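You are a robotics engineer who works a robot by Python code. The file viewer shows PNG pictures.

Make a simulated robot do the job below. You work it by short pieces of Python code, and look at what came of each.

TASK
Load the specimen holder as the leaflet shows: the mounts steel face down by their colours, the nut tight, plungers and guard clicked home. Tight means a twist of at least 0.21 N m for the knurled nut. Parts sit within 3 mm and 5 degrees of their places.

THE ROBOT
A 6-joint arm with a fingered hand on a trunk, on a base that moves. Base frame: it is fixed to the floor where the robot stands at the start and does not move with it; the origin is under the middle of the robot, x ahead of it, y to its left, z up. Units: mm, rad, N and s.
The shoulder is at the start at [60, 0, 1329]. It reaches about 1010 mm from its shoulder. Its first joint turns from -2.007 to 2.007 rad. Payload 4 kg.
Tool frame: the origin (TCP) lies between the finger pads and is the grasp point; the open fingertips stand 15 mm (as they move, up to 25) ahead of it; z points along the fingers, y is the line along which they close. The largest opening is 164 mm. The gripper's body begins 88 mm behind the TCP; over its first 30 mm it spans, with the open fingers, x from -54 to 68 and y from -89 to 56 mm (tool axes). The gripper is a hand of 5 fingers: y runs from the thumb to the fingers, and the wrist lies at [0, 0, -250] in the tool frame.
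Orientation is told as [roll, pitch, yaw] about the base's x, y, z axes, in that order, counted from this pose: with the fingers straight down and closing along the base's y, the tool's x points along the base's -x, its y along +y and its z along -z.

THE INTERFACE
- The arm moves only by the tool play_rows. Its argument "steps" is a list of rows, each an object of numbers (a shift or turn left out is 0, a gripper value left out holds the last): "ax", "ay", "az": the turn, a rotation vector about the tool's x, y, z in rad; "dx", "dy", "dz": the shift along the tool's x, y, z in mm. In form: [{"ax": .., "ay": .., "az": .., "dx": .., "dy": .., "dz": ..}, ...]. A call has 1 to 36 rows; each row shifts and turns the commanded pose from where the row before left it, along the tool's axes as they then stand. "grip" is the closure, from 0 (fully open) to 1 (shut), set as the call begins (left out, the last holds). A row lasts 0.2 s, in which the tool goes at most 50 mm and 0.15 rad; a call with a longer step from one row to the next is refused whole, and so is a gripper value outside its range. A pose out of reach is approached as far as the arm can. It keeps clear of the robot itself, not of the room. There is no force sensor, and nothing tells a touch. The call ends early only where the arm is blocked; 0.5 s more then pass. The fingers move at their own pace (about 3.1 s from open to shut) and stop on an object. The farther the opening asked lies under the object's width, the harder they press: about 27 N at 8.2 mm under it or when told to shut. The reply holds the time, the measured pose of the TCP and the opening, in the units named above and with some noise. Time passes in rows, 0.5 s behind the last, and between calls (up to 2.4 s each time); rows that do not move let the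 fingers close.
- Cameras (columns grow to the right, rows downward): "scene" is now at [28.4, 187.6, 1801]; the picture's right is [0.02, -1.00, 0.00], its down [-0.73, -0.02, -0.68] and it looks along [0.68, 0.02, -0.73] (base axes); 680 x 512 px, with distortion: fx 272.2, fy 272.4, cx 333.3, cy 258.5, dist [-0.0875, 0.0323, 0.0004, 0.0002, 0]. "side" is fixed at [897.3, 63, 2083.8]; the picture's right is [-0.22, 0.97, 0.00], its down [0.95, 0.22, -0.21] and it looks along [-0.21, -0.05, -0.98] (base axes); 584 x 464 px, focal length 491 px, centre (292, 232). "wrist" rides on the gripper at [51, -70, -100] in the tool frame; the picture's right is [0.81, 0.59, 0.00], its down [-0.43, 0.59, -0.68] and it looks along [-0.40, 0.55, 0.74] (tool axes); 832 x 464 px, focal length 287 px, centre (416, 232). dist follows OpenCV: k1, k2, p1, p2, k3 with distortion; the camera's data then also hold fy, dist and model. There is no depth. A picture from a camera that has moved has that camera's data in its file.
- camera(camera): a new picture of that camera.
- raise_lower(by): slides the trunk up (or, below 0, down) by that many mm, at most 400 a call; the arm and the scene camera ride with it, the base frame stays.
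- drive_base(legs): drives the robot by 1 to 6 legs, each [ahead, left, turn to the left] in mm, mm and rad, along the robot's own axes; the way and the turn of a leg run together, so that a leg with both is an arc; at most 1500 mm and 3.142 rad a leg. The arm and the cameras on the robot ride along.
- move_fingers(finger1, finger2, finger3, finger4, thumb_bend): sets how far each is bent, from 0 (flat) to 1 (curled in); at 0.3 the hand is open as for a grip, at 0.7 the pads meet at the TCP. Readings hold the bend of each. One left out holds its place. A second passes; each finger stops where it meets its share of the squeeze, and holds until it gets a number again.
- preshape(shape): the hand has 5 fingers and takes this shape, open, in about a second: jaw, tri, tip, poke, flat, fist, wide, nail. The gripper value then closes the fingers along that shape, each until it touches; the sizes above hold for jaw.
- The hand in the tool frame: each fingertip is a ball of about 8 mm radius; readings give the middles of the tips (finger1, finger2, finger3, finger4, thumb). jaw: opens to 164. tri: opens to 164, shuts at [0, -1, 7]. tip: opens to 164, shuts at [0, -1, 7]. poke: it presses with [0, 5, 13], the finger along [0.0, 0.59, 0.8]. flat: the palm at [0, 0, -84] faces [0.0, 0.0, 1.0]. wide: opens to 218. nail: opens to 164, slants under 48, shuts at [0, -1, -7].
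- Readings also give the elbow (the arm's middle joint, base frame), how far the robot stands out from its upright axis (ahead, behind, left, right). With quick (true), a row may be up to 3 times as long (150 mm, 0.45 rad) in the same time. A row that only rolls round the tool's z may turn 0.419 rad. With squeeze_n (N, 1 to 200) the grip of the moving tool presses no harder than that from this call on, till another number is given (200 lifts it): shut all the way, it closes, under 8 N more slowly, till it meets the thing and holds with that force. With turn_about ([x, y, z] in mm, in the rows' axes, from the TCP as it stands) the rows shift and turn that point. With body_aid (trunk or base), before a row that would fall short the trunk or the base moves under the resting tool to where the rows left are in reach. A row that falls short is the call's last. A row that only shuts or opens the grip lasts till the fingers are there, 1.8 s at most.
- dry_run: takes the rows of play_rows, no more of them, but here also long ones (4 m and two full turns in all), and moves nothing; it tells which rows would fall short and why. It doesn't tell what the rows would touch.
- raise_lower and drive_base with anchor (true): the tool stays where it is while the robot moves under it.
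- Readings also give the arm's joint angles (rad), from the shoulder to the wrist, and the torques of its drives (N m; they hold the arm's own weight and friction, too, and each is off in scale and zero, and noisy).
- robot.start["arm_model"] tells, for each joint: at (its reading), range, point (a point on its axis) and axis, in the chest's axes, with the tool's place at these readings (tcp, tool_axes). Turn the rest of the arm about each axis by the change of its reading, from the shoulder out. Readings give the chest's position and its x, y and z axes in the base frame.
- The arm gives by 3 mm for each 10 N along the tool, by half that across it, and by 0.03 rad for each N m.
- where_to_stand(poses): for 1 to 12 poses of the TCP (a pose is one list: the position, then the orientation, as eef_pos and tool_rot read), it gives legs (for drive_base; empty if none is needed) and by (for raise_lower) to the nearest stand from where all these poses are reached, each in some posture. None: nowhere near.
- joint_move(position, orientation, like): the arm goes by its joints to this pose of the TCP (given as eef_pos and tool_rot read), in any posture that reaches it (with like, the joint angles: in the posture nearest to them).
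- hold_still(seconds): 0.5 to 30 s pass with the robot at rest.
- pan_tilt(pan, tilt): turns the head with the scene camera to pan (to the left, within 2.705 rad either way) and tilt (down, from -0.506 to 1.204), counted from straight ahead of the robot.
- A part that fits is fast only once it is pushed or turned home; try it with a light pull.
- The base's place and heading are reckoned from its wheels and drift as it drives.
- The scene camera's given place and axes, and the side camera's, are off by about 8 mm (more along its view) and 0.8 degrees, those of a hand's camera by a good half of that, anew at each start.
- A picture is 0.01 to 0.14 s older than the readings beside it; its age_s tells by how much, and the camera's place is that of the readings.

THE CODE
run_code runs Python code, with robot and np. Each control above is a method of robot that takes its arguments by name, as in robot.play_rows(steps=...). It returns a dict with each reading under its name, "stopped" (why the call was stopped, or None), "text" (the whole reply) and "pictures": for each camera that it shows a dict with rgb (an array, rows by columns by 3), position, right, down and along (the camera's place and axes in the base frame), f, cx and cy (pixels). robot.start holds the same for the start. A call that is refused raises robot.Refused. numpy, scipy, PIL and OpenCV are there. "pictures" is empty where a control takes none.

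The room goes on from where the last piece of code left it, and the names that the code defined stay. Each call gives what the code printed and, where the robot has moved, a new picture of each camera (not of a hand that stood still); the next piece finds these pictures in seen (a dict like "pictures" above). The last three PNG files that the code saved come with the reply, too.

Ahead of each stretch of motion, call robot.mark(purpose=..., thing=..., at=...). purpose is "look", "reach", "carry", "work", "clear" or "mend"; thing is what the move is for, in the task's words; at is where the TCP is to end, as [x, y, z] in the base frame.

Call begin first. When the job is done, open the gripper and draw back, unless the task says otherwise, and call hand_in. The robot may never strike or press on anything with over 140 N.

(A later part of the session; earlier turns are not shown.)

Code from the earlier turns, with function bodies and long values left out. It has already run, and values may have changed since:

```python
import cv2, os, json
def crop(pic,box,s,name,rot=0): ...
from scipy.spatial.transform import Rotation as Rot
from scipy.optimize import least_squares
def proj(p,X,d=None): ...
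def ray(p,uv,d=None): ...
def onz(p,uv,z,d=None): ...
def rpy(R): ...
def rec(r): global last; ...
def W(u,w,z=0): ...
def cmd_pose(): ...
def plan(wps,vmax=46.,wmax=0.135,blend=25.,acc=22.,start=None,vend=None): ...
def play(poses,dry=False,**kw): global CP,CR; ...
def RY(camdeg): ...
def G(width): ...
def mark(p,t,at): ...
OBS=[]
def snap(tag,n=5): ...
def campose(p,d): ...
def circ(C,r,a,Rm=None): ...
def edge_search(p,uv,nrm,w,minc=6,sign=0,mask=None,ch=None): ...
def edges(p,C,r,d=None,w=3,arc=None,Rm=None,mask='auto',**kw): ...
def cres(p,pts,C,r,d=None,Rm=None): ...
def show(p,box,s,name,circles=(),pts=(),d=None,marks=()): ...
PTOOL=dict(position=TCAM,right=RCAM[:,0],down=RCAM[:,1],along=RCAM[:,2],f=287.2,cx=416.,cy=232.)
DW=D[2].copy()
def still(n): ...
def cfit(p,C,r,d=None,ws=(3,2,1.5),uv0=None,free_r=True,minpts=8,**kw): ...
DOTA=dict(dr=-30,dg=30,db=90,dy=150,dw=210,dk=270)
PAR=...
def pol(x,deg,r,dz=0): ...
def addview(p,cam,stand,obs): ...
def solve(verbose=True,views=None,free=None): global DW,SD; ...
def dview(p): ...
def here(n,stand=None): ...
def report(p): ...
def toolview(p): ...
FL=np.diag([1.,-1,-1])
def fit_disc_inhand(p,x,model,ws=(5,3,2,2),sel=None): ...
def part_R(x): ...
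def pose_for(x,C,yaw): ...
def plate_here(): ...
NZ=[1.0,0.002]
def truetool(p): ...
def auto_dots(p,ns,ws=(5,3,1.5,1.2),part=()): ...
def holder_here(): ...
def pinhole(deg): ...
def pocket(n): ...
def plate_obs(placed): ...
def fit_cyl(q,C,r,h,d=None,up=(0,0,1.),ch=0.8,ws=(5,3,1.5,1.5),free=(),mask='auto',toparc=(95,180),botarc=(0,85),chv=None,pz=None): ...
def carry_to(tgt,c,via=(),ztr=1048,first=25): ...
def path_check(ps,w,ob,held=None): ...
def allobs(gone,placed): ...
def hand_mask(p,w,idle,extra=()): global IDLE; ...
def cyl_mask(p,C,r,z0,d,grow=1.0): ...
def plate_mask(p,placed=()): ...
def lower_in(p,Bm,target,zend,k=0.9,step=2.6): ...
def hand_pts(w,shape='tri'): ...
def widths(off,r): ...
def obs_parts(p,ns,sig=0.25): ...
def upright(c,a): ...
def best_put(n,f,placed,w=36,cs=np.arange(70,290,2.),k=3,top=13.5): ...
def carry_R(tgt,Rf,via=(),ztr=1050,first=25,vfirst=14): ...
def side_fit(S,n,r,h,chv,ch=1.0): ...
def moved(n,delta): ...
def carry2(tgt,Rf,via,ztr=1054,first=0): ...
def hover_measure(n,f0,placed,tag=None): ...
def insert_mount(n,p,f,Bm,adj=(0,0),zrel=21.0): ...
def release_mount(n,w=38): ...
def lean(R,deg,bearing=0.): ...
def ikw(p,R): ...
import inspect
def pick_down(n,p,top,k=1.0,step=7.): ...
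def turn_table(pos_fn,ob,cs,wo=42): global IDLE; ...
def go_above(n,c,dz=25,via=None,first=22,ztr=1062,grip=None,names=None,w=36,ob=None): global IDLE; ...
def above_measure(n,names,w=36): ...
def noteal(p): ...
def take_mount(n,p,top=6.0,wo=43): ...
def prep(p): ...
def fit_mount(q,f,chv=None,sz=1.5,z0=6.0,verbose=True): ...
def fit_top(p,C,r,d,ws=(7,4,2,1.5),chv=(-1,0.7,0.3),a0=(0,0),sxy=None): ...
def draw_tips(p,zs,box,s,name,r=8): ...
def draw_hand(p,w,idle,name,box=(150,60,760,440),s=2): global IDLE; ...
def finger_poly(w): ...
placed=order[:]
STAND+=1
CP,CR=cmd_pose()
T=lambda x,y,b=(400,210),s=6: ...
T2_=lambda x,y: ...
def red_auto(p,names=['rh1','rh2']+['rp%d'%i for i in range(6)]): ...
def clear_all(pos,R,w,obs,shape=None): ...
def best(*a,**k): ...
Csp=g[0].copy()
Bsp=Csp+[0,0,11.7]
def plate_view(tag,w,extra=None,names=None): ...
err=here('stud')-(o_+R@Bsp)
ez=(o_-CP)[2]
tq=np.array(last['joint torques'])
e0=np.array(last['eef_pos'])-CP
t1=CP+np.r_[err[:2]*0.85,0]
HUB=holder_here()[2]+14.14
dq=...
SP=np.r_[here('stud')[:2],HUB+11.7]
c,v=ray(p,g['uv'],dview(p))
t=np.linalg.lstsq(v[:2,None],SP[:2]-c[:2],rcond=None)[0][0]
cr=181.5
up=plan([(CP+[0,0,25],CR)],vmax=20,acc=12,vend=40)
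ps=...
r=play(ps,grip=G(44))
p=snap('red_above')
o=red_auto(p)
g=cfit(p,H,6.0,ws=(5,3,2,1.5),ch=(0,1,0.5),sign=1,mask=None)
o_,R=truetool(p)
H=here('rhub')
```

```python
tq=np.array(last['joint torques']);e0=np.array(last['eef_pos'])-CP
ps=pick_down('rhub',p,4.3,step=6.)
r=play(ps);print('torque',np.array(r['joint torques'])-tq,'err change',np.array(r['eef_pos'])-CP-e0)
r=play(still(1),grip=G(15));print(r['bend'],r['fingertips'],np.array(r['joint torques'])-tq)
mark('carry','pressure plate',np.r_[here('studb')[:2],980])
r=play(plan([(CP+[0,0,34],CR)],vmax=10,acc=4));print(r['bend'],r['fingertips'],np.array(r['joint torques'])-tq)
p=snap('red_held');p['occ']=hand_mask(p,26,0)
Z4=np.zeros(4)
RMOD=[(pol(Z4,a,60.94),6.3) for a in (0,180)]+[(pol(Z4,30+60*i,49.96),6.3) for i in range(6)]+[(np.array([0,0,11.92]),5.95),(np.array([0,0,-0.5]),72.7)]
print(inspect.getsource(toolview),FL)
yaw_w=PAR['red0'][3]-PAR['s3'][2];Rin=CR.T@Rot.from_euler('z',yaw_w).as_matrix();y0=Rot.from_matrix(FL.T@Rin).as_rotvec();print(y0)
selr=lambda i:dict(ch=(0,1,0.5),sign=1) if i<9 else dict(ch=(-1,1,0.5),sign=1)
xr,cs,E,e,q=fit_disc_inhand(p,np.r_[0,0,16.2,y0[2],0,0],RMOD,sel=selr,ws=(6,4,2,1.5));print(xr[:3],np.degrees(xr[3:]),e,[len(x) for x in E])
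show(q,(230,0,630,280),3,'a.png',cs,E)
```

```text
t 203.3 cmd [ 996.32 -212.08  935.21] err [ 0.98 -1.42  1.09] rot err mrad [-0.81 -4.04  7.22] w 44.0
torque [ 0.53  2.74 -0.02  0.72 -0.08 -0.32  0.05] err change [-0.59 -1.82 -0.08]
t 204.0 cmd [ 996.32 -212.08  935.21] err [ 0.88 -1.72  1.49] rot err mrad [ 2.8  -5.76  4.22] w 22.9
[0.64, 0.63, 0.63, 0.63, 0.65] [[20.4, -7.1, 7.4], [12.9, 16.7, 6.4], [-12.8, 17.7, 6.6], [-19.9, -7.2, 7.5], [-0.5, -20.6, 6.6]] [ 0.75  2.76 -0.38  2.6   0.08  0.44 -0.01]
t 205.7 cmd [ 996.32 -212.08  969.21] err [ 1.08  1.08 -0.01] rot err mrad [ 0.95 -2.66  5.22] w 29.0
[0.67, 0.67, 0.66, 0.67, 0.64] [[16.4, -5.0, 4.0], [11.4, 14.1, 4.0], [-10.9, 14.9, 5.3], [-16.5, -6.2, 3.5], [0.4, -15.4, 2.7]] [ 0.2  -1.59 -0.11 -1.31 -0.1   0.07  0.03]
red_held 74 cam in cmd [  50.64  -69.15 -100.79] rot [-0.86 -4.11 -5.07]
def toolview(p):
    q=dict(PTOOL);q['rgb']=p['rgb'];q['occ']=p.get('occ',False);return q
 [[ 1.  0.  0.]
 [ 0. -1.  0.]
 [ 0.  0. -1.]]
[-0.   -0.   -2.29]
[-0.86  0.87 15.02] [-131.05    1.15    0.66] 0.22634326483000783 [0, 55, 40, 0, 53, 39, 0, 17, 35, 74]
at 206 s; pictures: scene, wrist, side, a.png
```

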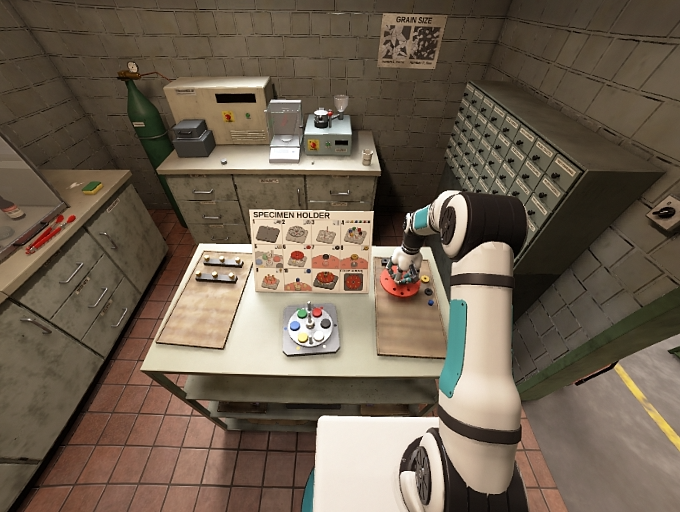

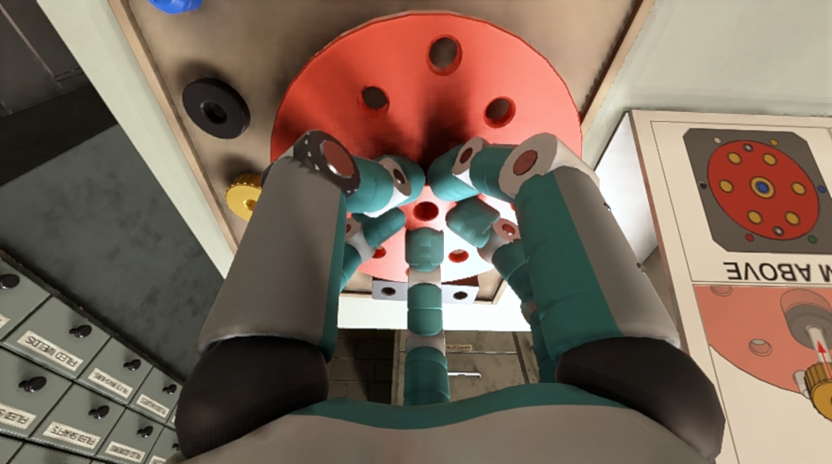

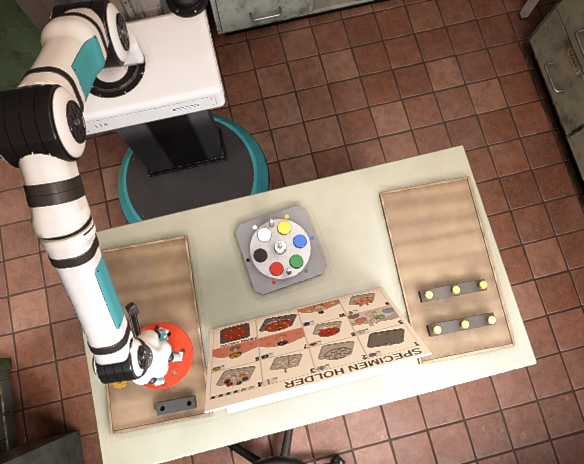

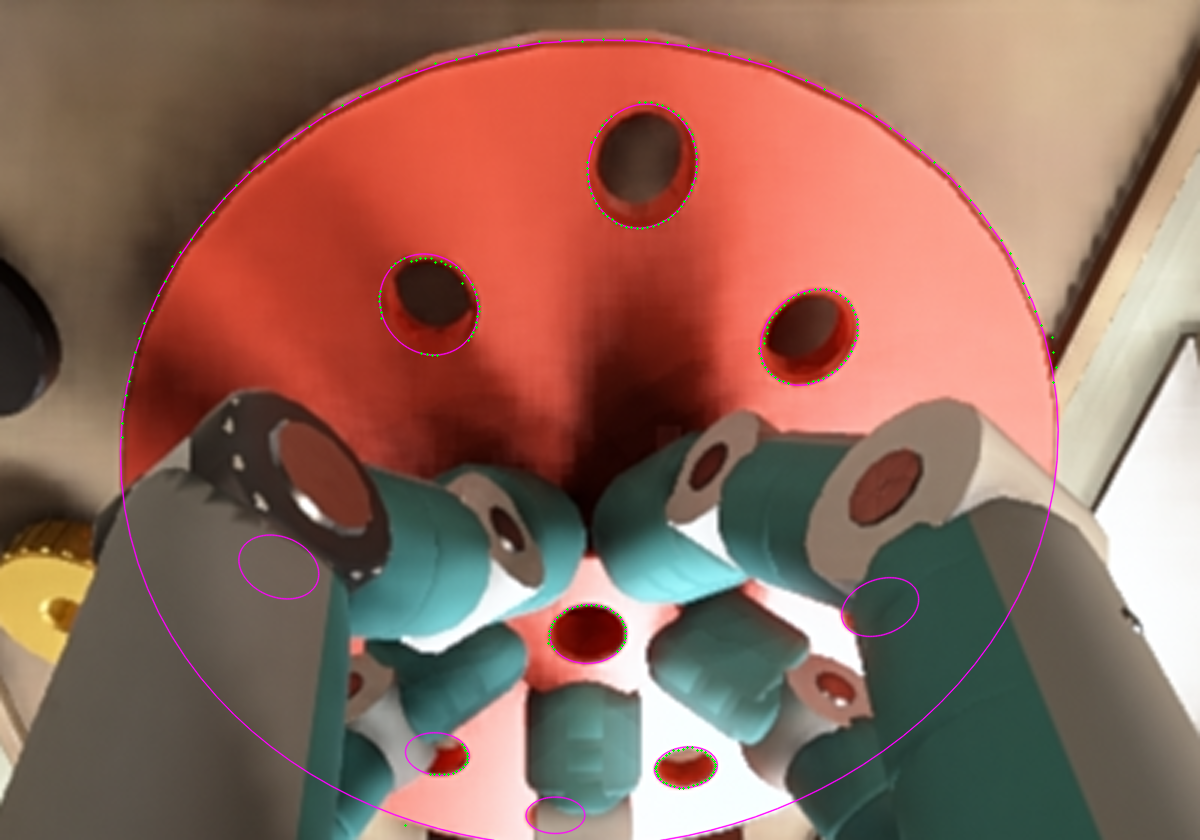

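```python
PL=plate_here();tgt,Rf=pose_for(xr,np.r_[PL[:2],here('stud')[2]+7+8],PL[3]);print(tgt,np.degrees(Rot.from_matrix(Rf@CR.T).as_rotvec()))
ps=plan([(np.r_[CP[:2],1010],CR,25),(W(670,-625,1062),CR,100),(np.r_[tgt[:2],1066],Rf,20),(tgt,Rf)],vmax=40,acc=16,vend=10)
path_check(ps,20,plate_obs(placed),held=(73,24))
r=play(ps);print(r['fingertips'])
def red_view(tag):
    global xr
    p=snap(tag);p['occ']=hand_mask(p,22,0)
    xr,cs,E,e,q=fit_disc_inhand(p,xr,RMOD,sel=selr,ws=(3,2,1.5));print('in hand',xr[:3],np.degrees(xr[3:]),round(e,2),[len(x) for x in E])
    return p,cs,E,q
p,cs,E,q=red_view('red_hover')
show(p,(230,0,630,280),3,'a.png',[(here(k),5) for k in DOTA]+[(np.r_[here('hA')[:2],PL[2]+54],4)])
```

```text
[ 698.47   -4.76 1041.03] [ 0.83 -1.04  8.32]
15 rows; least clearances [('stud', (17.0, 15)), ('hA', (42.5, 15)), ('leaf', (44.4, 2)), ('hB', (46.7, 15)), ('mw', (76.3, 15)), ('my', (76.5, 15))]
t 209.1 cmd [ 698.47   -4.76 1041.03] err [ 2.53  0.36 -1.63] rot err mrad [-1.22 -0.11 -0.83] w 29.2
[[16.4, -5.0, 4.0], [11.4, 14.1, 4.0], [-9.9, 14.6, 4.1], [-16.5, -6.2, 3.5], [-0.6, -14.9, 2.8]]
red_hover 75 cam in cmd [  48.61  -67.61 -101.42] rot [-1.2  -3.98 -0.34]
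in hand [-0.95  0.96 15.1 ] [-130.82    1.92    0.81] 0.22 [0, 61, 40, 0, 42, 28, 0, 13, 31, 79]
at 209 s; pictures: scene, wrist, side, a.png
```

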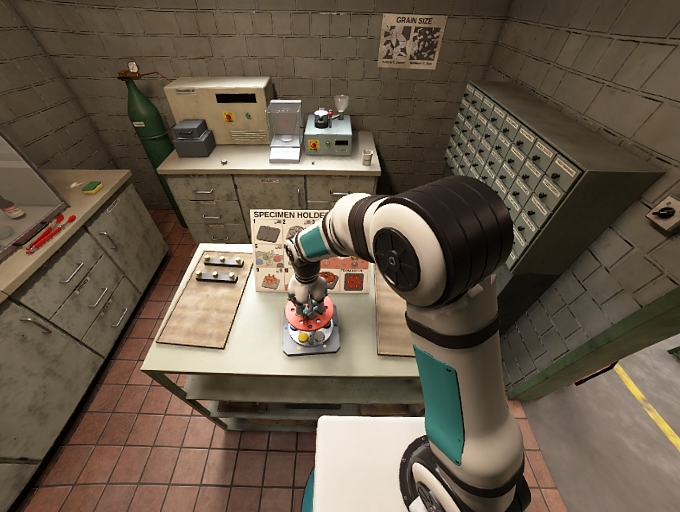

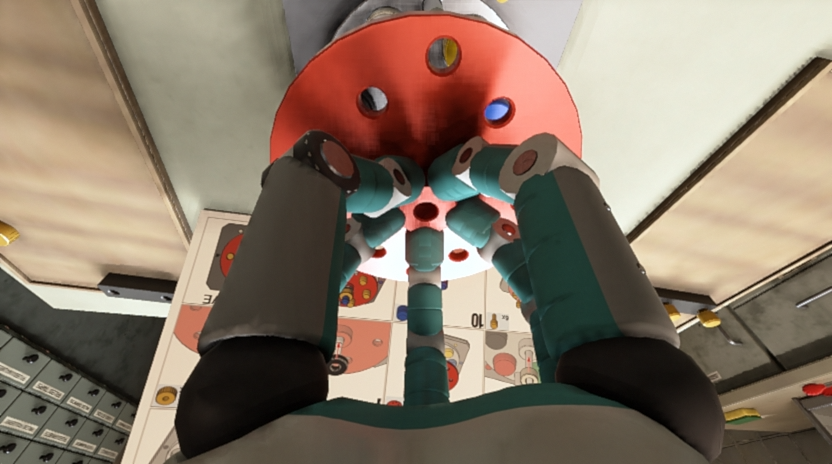

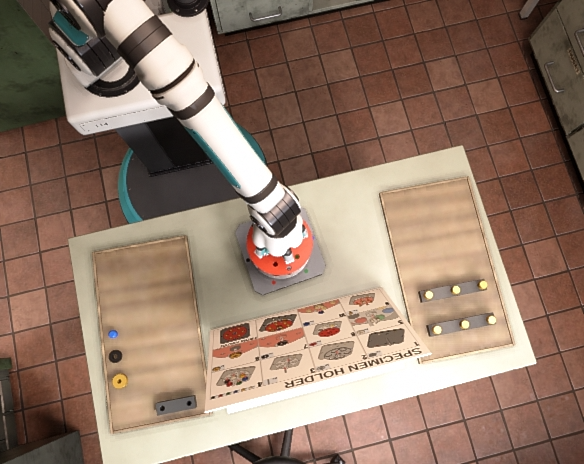

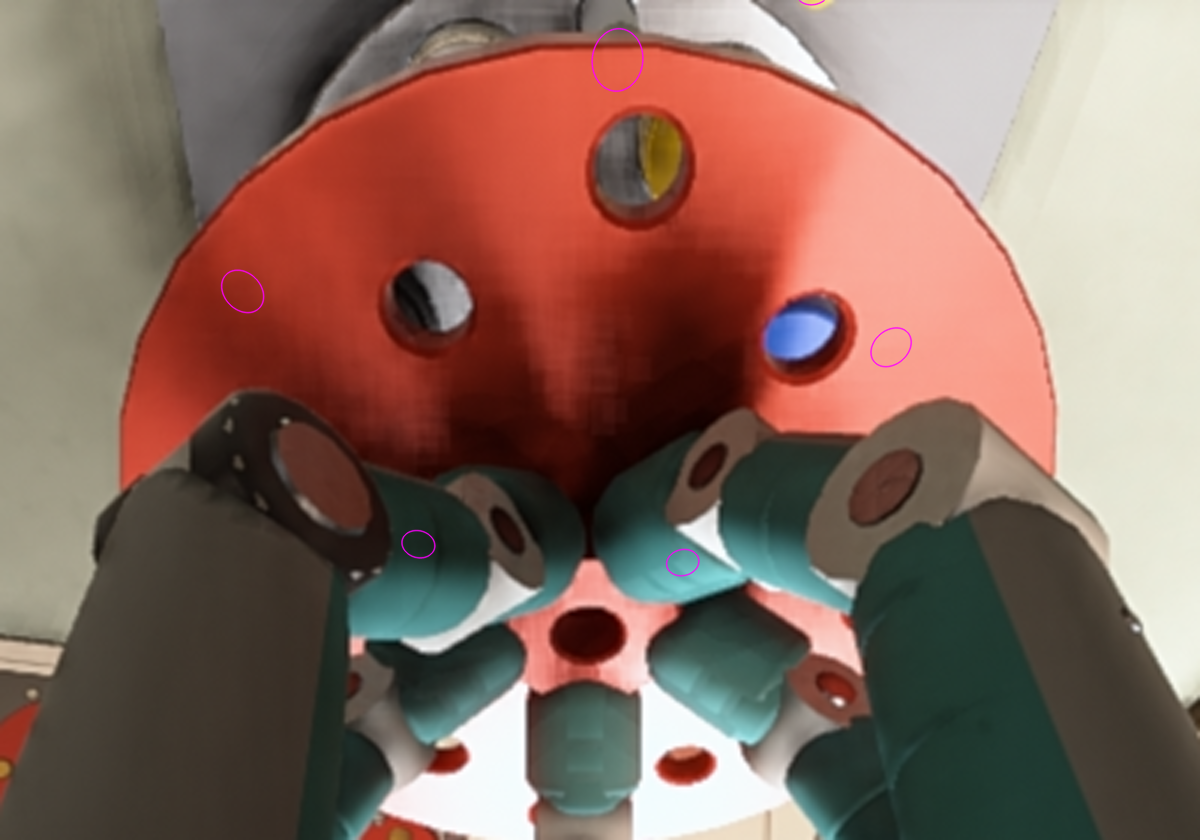

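```python
print(NZ)
def line_edges(p,A,B,d,w=3,n=30,mask=None,**kw):
    t=np.linspace(0,1,n)[:,None];X=A+(B-A)*t;uv=proj(p,X,d);tt=proj(p,X+(B-A)*1e-3,d)-uv;tt/=np.linalg.norm(tt,axis=1)[:,None];nr=np.stack([tt[:,1],-tt[:,0]],1)
    ok=(uv[:,0]>6)&(uv[:,0]<826)&(uv[:,1]>3)&(uv[:,1]<380);prep(p)
    return edge_search(p,uv[ok],nr[ok],w,mask=mask,**kw) if ok.any() else np.zeros((0,2))
def line_res(p,E,A,B,d):
    if len(E)==0: return np.zeros(0)
    a,b=proj(p,np.array([A,B]),d);t=(b-a)/np.linalg.norm(b-a);return (E-a)@np.array([t[1],-t[0]])
def P2W(x,y,z=0):
    PL=plate_here();c,s=np.cos(PL[3]),np.sin(PL[3]);return np.array([PL[0]+c*x-s*y,PL[1]+s*x+c*y,PL[2]+z])
def W2P(X):
    PL=plate_here();c,s=np.cos(PL[3]),np.sin(PL[3]);d=np.asarray(X)-PL[:3];return np.array([c*d[0]+s*d[1],-s*d[0]+c*d[1],d[2]])
for i,uvs in ((69,[(301,5),(296,130),(552,1),(586,16),(589,52),(540,130)]),(70,[(290,5),(286,130),(608,16),(610,52),(560,125)]),(71,[(247,5),(252,150),(580,1),(660,38),(660,85),(590,180)])):
    print([np.round(W2P(onz(OBS[i],uv,plate_here()[2],dview(OBS[i])))[:2],1).tolist() for uv in uvs])
print([np.round(W2P(onz(p,uv,plate_here()[2],DW))[:2],1).tolist() for uv in [(284,3),(295,70),(581,3),(558,66)]])
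```

```text
[1.0, 0.002]
[[-41.4, -89.5], [38.5, -89.2], [-89.3, 50.6], [-89.7, 74.5], [-74.8, 89.4], [-20.3, 89.8]]
[[-41.6, -89.2], [29.7, -89.9], [-90.0, 73.3], [-76.9, 86.8], [-31.9, 86.5]]
[[-47.6, -89.1], [17.2, -90.7], [-89.1, 33.6], [-89.5, 73.3], [-75.6, 88.8], [-23.8, 94.1]]
[[-54.3, -88.9], [-17.5, -89.9], [-69.5, 90.3], [-35.3, 91.1]]
at 209 s; pictures: none, as the robot has not moved
```

```python
def disc_mask(p,x,R=75):
    m=np.zeros((464,832),np.uint8);Rm=part_R(x)
    for dz in (0,-8.5): cv2.fillPoly(m,[proj(PTOOL,circ(x[:3]+Rm[:,2]*dz,R,np.linspace(0,6.28,60),Rm),DW).astype(np.int32)],1)
    return m>0
def edge_pose(p,mask,circles,lines,ws=(5,3,1.5),nz=None,pts=None):
    nz=np.zeros(6) if nz is None else nz.copy()
    for w in ws:
        d=DW+nz;Ec=[edges(p,C,r,d,w=w,mask=mask) for C,r in circles];El=[line_edges(p,A,B,d,w=w,n=60,mask=mask) for A,B in lines]
        def res(v):
            d=DW+v
            rr=[cres(p,E,C,r,d) for E,(C,r) in zip(Ec,circles)]+[line_res(p,E,A,B,d) for E,(A,B) in zip(El,lines)]
            rr=[np.arcsinh(x/0.4)/np.sqrt(max(len(x),1)/4) for x in rr]
            return np.concatenate(rr+[v[:3]/NZ[0],v[3:]/NZ[1]]+([((proj(p,X,d)[0]-uv)/s) for X,uv,s in pts] if pts else []))
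        nz=least_squares(res,nz,x_scale=[1,1,1,.002,.002,.002]).x
    return nz,Ec+El
def tool_from(p,nz):
    c,R=campose(p,DW+nz);c0,R0_=campose(PTOOL,DW);Rw=R@R0_.T;return c-Rw@c0,Rw
LINES=lambda:[(P2W(-74,-89.5),P2W(74,-89.5)),(P2W(-74,89.5),P2W(74,89.5)),(P2W(-89.5,-74),P2W(-89.5,74))]
for i in (69,70,71):
    v=OBS[i];nz,E_=edge_pose(v,v['occ'],[(holder_here()[:3]-[0,0,0.3],72.85)],LINES());print(tool_from(v,nz)[0]-truetool(v)[0])
mask=p['occ']|disc_mask(p,xr)
nz,E_=edge_pose(p,mask,[(holder_here()[:3]-[0,0,0.3],72.85)],LINES());o_,R=tool_from(p,nz);print(nz,[len(e) for e in E_],'true-cmd',o_-CP)
Rp=R@part_R(xr);print('disc centre - stud',o_+R@xr[:3]-here('stud'),'tilt',np.degrees(Rp[:2,2]),'yaw err',np.degrees(np.arctan2(Rp[1,0],Rp[0,0])-PL[3]))
show(p,(260,0,620,120),4,'a.png',[(holder_here()[:3],72.85),(here('dy'),5),(pinhole(180),5.95),(pocket('mw'),17.1),(pocket('my'),17.1)],E_,d=DW+nz)
```

```text
[-0.17 -0.1   0.57]
[-0.11 -0.12  0.65]
[-0.12 -0.31 -0.35]
[-0.31 -1.44  0.11  0.   -0.    0.  ] [13, 9, 6, 0] true-cmd [ 1.46  1.07 -0.6 ]
disc centre - stud [ 1.6   1.12 14.33] tilt [0.29 0.73] yaw err 0.2104020497890698
at 209 s; pictures: a.png
```

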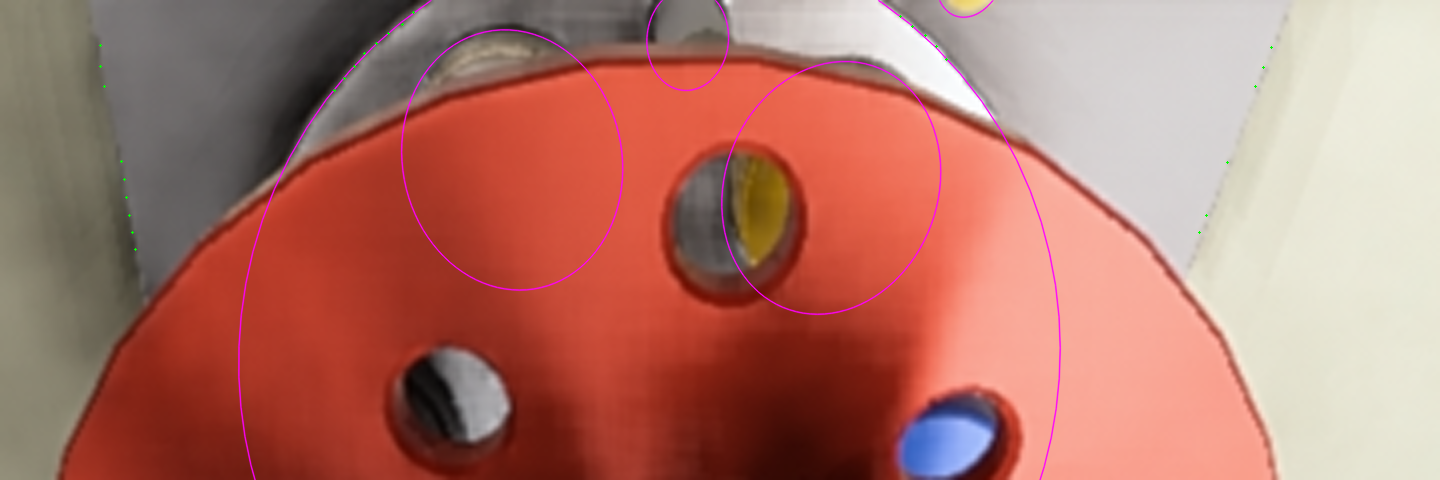

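```python
def disc_goal(o_,R,x,zc,k=0.9):
    Rp=R@part_R(x);dR=Rot.from_euler('z',PL[3]).as_matrix()@Rp.T
    on=np.r_[here('stud')[:2],zc]-dR@R@x[:3];d=on-o_;d[:2]*=k
    return CP+d,dR@CR
def rep(r,tq,e0):
    dq=np.array(r['joint torques'])-tq;print('torque',dq,'err change',np.array(r['eef_pos'])-CP-e0);return dq
tq=np.array(last['joint torques']);e0=np.array(last['eef_pos'])-CP
t1,R1=disc_goal(o_,R,xr,here('stud')[2]+8+4.5)
r=play([(t1-[0,0,z],R1) for z in (0,2.5,5.5,9,12)]);dq=rep(r,tq,e0)
if dq[1]<3:
    r=play([(CP-[0,0,z],R1) for z in (4,8.5,12,15,18)]);dq=rep(r,tq,e0)
if dq[1]<3:
    r=play([(CP-[0,0,z],R1) for z in (4,7.5)]);dq=rep(r,tq,e0)
p,cs,E,q=red_view('red_on');mask=p['occ']|disc_mask(p,xr)
nz,E_=edge_pose(p,mask,[(holder_here()[:3]-[0,0,0.3],72.85)],LINES());o_,R=tool_from(p,nz);print(nz,[len(e) for e in E_],'true-cmd',o_-CP)
Rp=R@part_R(xr);print('disc centre - stud',o_+R@xr[:3]-here('stud'),'tilt',np.degrees(Rp[:2,2]),'yaw err',np.degrees(np.arctan2(Rp[1,0],Rp[0,0])-PL[3]))
show(p,(400,15,490,95),10,'a.png',[(np.r_[here('hA')[:2],PL[2]+54],3.5),(o_+R@xr[:3]+Rp@[-60.94,0,-8],5.3)],d=DW+nz)
```

```text
t 210.5 cmd [ 696.96   -5.94 1027.19] err [ 0.44  0.64 -0.89] rot err mrad [-2.56  4.56  3.03] w 29.2
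torque [ 0.21 -0.36  0.28  0.03 -0.11  0.19  0.  ] err change [-2.09  0.28  0.75]
t 211.9 cmd [ 696.96   -5.94 1009.19] err [ 1.54  0.94 -0.09] rot err mrad [-2.56  4.56  3.03] w 29.2
torque [-0.61 -1.25 -0.1   0.78 -0.09  0.1  -0.07] err change [-0.99  0.58  1.55]
t 212.5 cmd [ 696.96   -5.94 1001.69] err [-0.06  0.94 -0.79] rot err mrad [-1.91  3.31  3.04] w 29.2
torque [-0.23 -1.06  0.01  0.84 -0.17  0.31  0.12] err change [-2.59  0.58  0.85]
red_on 76 cam in cmd [  48.58  -69.59 -102.04] rot [ 2.69 -0.24 -4.76]
in hand [-0.98  0.93 15.09] [-130.83    1.96    0.73] 0.24 [0, 60, 39, 0, 39, 33, 0, 13, 31, 86]
[ 0.26 -0.72  0.2   0.    0.    0.  ] [7, 12, 7, 0] true-cmd [0.35 0.08 0.04]
disc centre - stud [ -1.    -0.91 -24.36] tilt [0.19 0.15] yaw err 0.20419584738325425
at 213 s; pictures: scene, wrist, side, a.png
```

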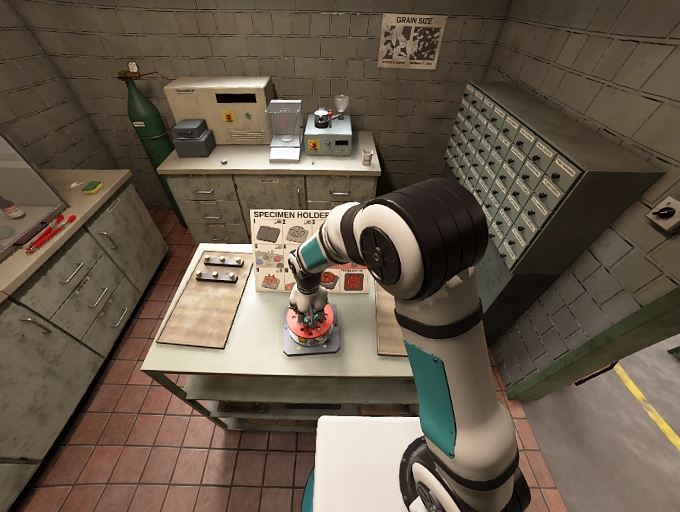

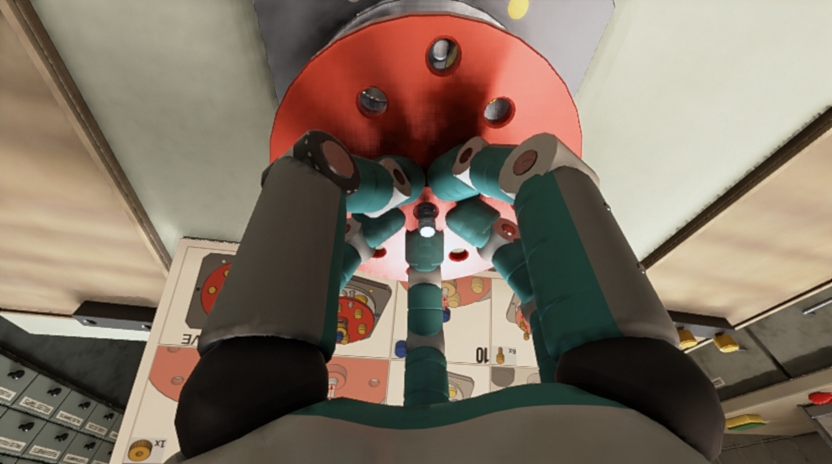

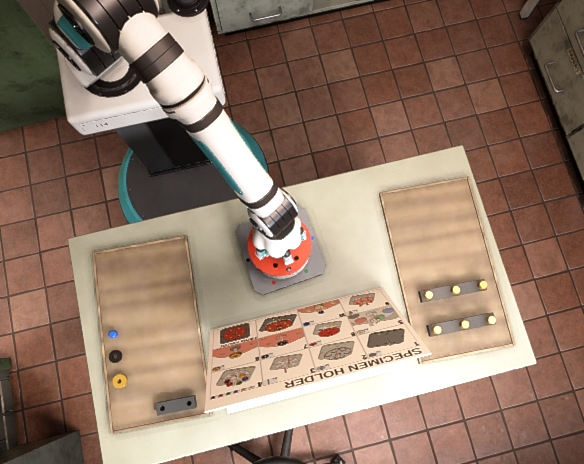

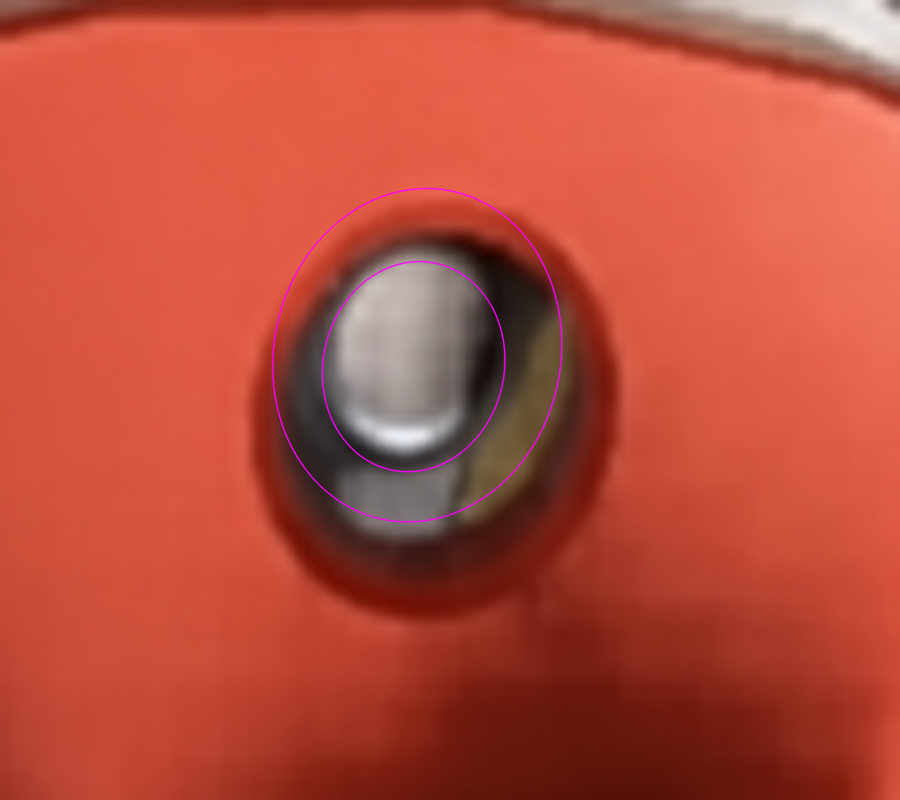

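```python
tq=np.array(last['joint torques']);e0=np.array(last['eef_pos'])-CP
zb=(o_+R@xr[:3])[2]-8;print('bottom now',zb);t1=CP+[0.4,0.4,0]
r=play([(t1-[0,0,z],CR) for z in (2.5,5,7.5,10)]);dq=rep(r,tq,e0)
if dq[1]<3:
    rest=zb-955.5-10+0.3
    r=play([(CP-[0,0,z],CR) for z in np.array([0.3,0.6,0.85,1])*rest]);dq=rep(r,tq,e0)
p,cs,E,q=red_view('red_down');mask=p['occ']|disc_mask(p,xr)
p['occ']=mask;o=auto_dots(p,['dy']);addview(p,'DW',STAND,o);solve(False);report(p)
nz,E_=edge_pose(p,mask,[],LINES(),pts=[(here('dy'),o['dy'][:2],0.15)] if o else None);o_,R=tool_from(p,nz);print(nz,[len(e) for e in E_],'true-cmd',o_-CP,truetool(p)[0]-CP)
Rp=R@part_R(xr);print('disc top centre',o_+R@xr[:3]-[*here('stud')[:2],0],'tilt',np.degrees(Rp[:2,2]),'yaw err',np.degrees(np.arctan2(Rp[1,0],Rp[0,0])-PL[3]))
```

```text
bottom now 978.6757314789029
t 213.6 cmd [697.36  -5.54 991.69] err [ 1.54 -0.66 -0.79] rot err mrad [-2.56  4.56  3.03] w 29.2
torque [ 0.43 -0.34  0.05 -0.36  0.08 -0.05 -0.07] err change [ 1.6 -1.6  0. ]
t 214.7 cmd [697.36  -5.54 978.21] err [-0.26 -1.36  0.39] rot err mrad [-0.    2.71  3.06] w 29.2
torque [ 0.15  1.07 -0.02  2.45  0.1   0.46 -0.19] err change [-0.2  -2.3   1.18]
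red_down 77 cam in cmd [  49.14  -69.43 -102.72] rot [ 0.2  -1.71 -4.31]
in hand [-1.    0.93 15.01] [-130.63    1.99    0.86] 0.27 [0, 46, 40, 0, 49, 27, 0, 13, 27, 99]
red_down {'dy': (-0.0, -0.0)} (array([-0.48, -0.41, -0.11]), array([ 0.24, -0.2 , -0.25]))
[-0.58 -0.86  0.53 -0.    0.    0.  ] [17, 3, 0] true-cmd [0.53 0.17 0.65] [ 0.56 -0.1   1.38]
disc top centre [ -0.4   -0.51 963.91] tilt [ 0.23 -0.03] yaw err 0.5028801549354815
at 215 s; pictures: scene, wrist, side
```

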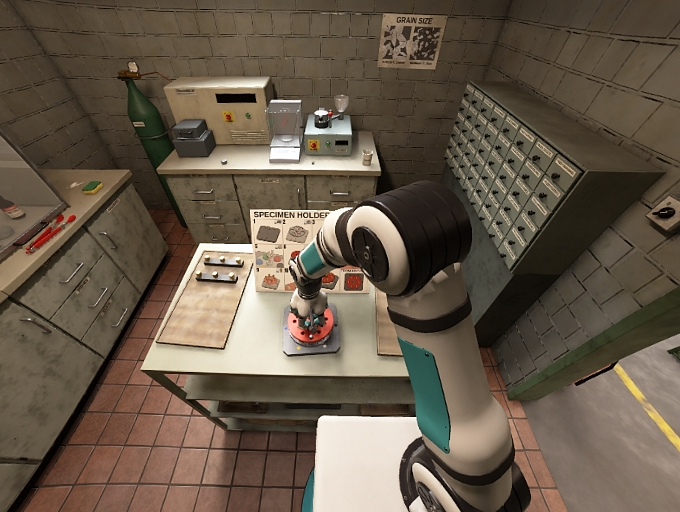

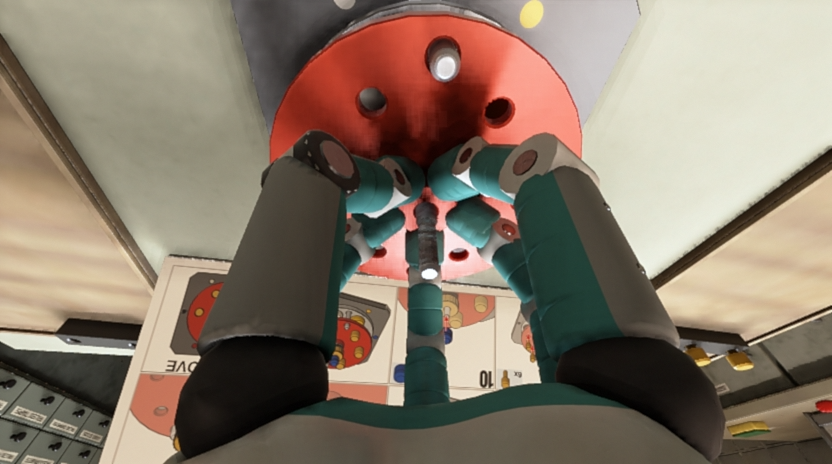

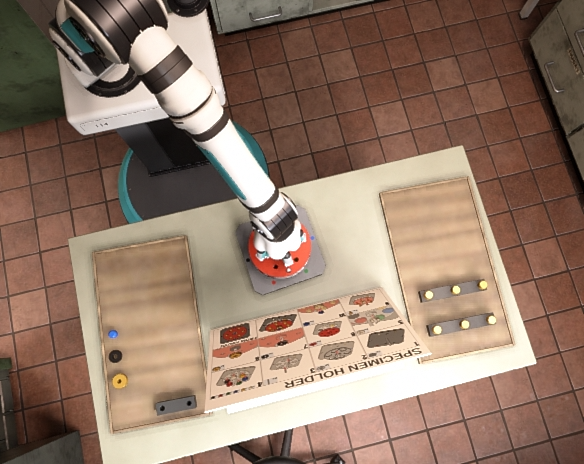

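```python
mark('clear','pressure plate',np.r_[CP[:2],1050])
r=play([(CP+[0,0,1.0],CR)]+[(CP+[0,0,1.5],CR)],grip=G(44))
p=snap('red_released');p['occ']=hand_mask(p,44,0)
xs,cs,E,e,q=fit_disc_inhand(p,xr+[0,0,1,0,0,0],RMOD,sel=selr,ws=(4,2,1.5));mask=p['occ']|disc_mask(p,xs)
p['occ']=mask;o=auto_dots(p,['dy']);addview(p,'DW',STAND,o);solve(False)
nz,E_=edge_pose(p,mask,[],LINES(),pts=[(here('dy'),o['dy'][:2],0.15)] if o else None);o_,R=tool_from(p,nz)
Rp=R@part_R(xs);print('disc top centre',o_+R@xs[:3]-[*here('stud')[:2],0],'tilt',np.degrees(Rp[:2,2]),'yaw err',np.degrees(np.arctan2(Rp[1,0],Rp[0,0])-PL[3]))
v=OBS[73];v['occ']=hand_mask(v,44,0);Wa=here('wash')
g=fit_cyl(v,Wa,15,8,d=dview(v),ch=0.5,free=('r','h'),ws=(4,2,1.5));print(g['C']-Wa,g['r'],g['h'],g['e'],g['n'],Wa)
gb=cfit(v,Wa,5.8,d=dview(v),ws=(3,2,1.5),minc=2,mask=None);print(gb and (gb[0]-Wa,gb[1]))
v2=dict(v);v2['rgb']=(255*(v['rgb']/255.)**0.5).astype(np.uint8)
show(v2,(160,60,260,160),9,'a.png',g['circles'],g['E'],d=dview(v))
crop((255*(OBS[74]['rgb']/255.)**0.5).astype(np.uint8),(160,60,280,230),6,'b.png')
```

```text
t 215.5 cmd [697.36  -5.54 979.71] err [ 0.14 -0.36  1.49] rot err mrad [-1.91  3.31  3.04] w 43.5
red_released 78 cam in cmd [  50.11  -70.67 -103.18] rot [ 2.36 -2.01 -4.62]
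disc top centre [ -0.35  -0.52 964.17] tilt [-0.15 -0.4 ] yaw err 0.44713738999121827
[-0.19  0.09  0.  ] 14.805939784810647 7.063923586583116 0.08702073596223495 [43, 32, 12] [1026.3  -319.6   919.29]
(array([0.09, 0.58, 0.  ]), np.float64(5.641536339331643))
at 215 s; pictures: scene, wrist, side, a.png, b.png
```

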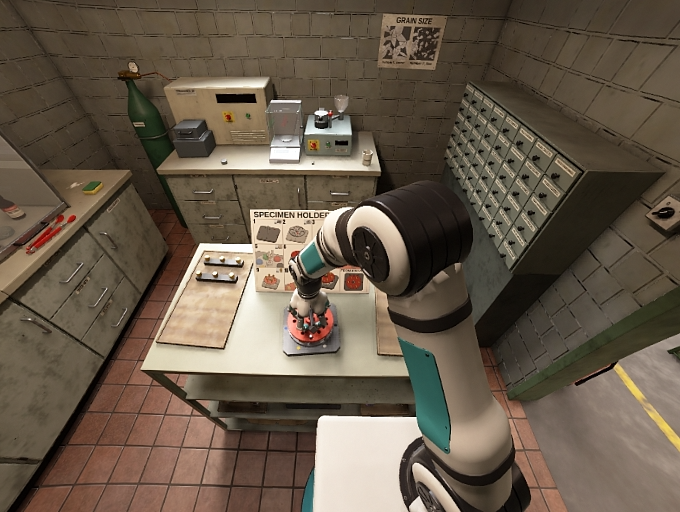

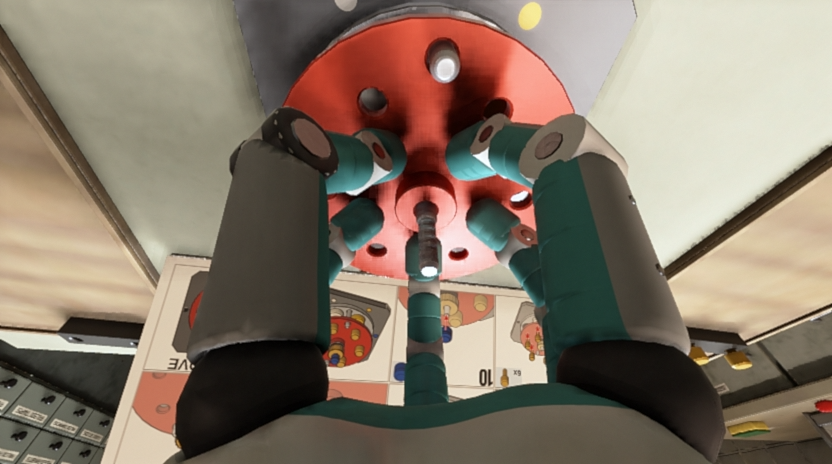

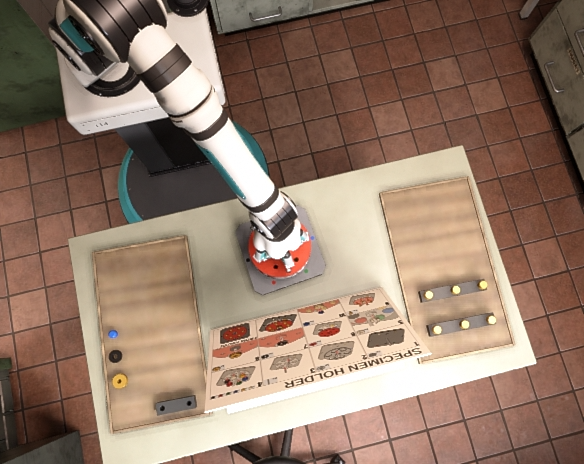

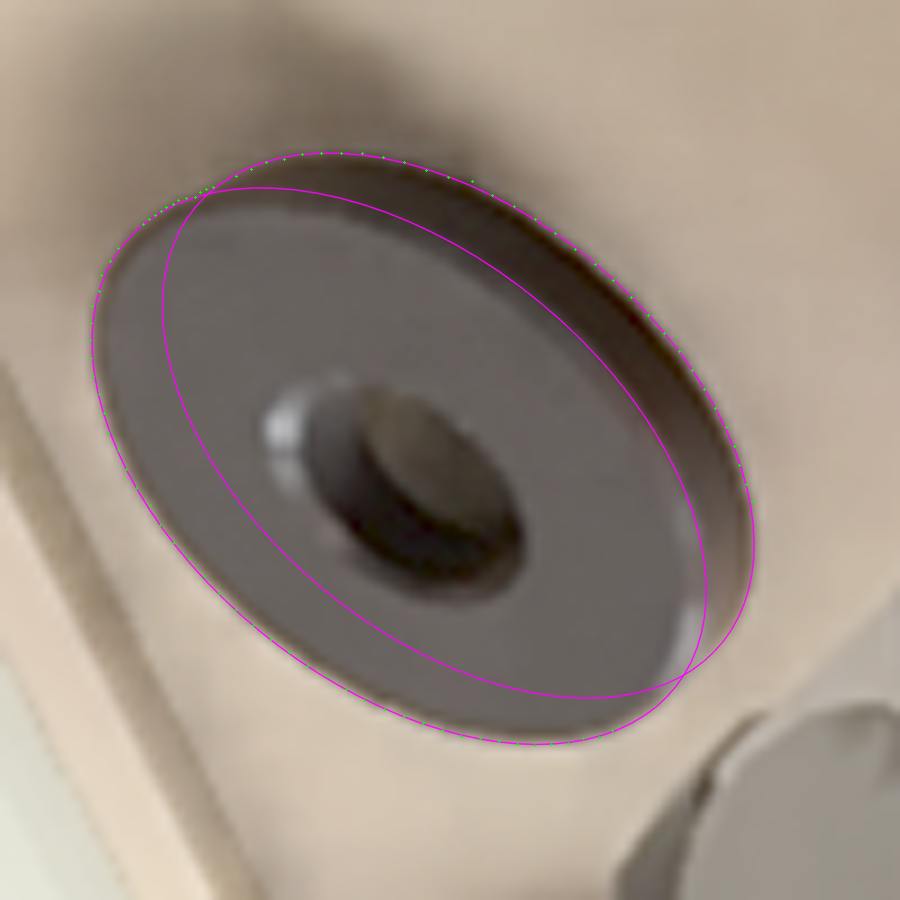

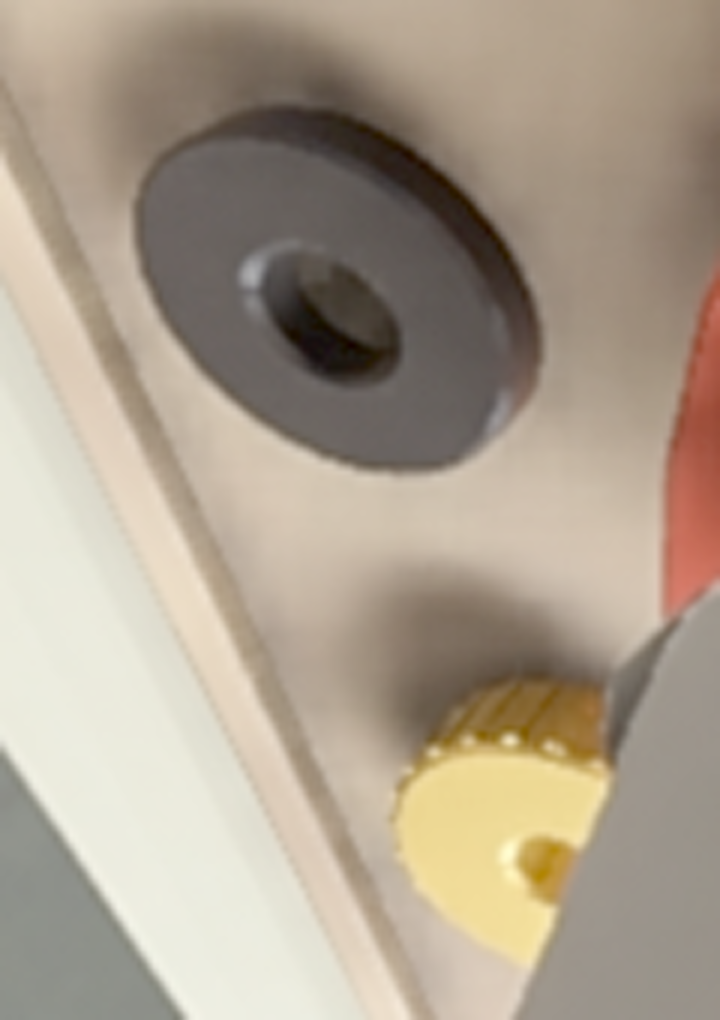

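```python
ps=plan([(np.r_[CP[:2],1052],CR)],vmax=30,acc=14)
r=play(ps)
Wa=here('wash');mark('reach','washer',Wa+[0,0,0])
r=rec(robot.preshape(shape='nail'));SHAPE='tri';print(r['bend'],r['fingertips'],r['grip_width'])
CP,CR=cmd_pose()
cw=162
ps=plan([(W(650,-620,1045),RY(175),100),(np.r_[Wa[:2],1000],RY(cw),40),(Wa+[0,0,30],RY(cw))],vmax=42,vend=12);print(len(ps))
r=play(ps,grip=G(40),squeeze_n=8);print(r['bend'],r['fingertips'],r['grip_width'])
p=snap('wash_above');p['occ']=hand_mask(p,40,0.)
draw_tips(p,(r['fingertips'][4][2]+1.7,),(300,90,560,330),4,'a.png')
```

```text
t 217.0 cmd [ 697.36   -5.54 1052.  ] err [-0.06  0.74  1.6 ] rot err mrad [-4.12  2.95  3.01] w 44.0
[0.1, 0.31, 0.3, 0.14, 0.32] [[109.1, -35.7, -8.7], [51.7, 71.6, 7.0], [-52.0, 72.6, 6.9], [-104.5, -33.8, -4.1], [-0.2, -88.6, 7.1]] 157.6
15
t 222.0 cmd [1026.3  -319.6   949.29] err [ 1.   -3.2   1.11] rot err mrad [-2.83 -1.4  -4.45] w 40.1
[0.0, 0.66, 0.65, 0.0, 0.54] [[111.3, -36.1, -9.0], [15.9, 21.9, -7.8], [-15.7, 23.2, -8.2], [-113.1, -36.8, -10.7], [-0.6, -27.5, -7.9]] 40.1
wash_above 79 cam in cmd [  48.21  -70.97 -101.01] rot [ 2.06 -6.61  3.5 ]
at 222 s; pictures: scene, wrist, side, a.png
```

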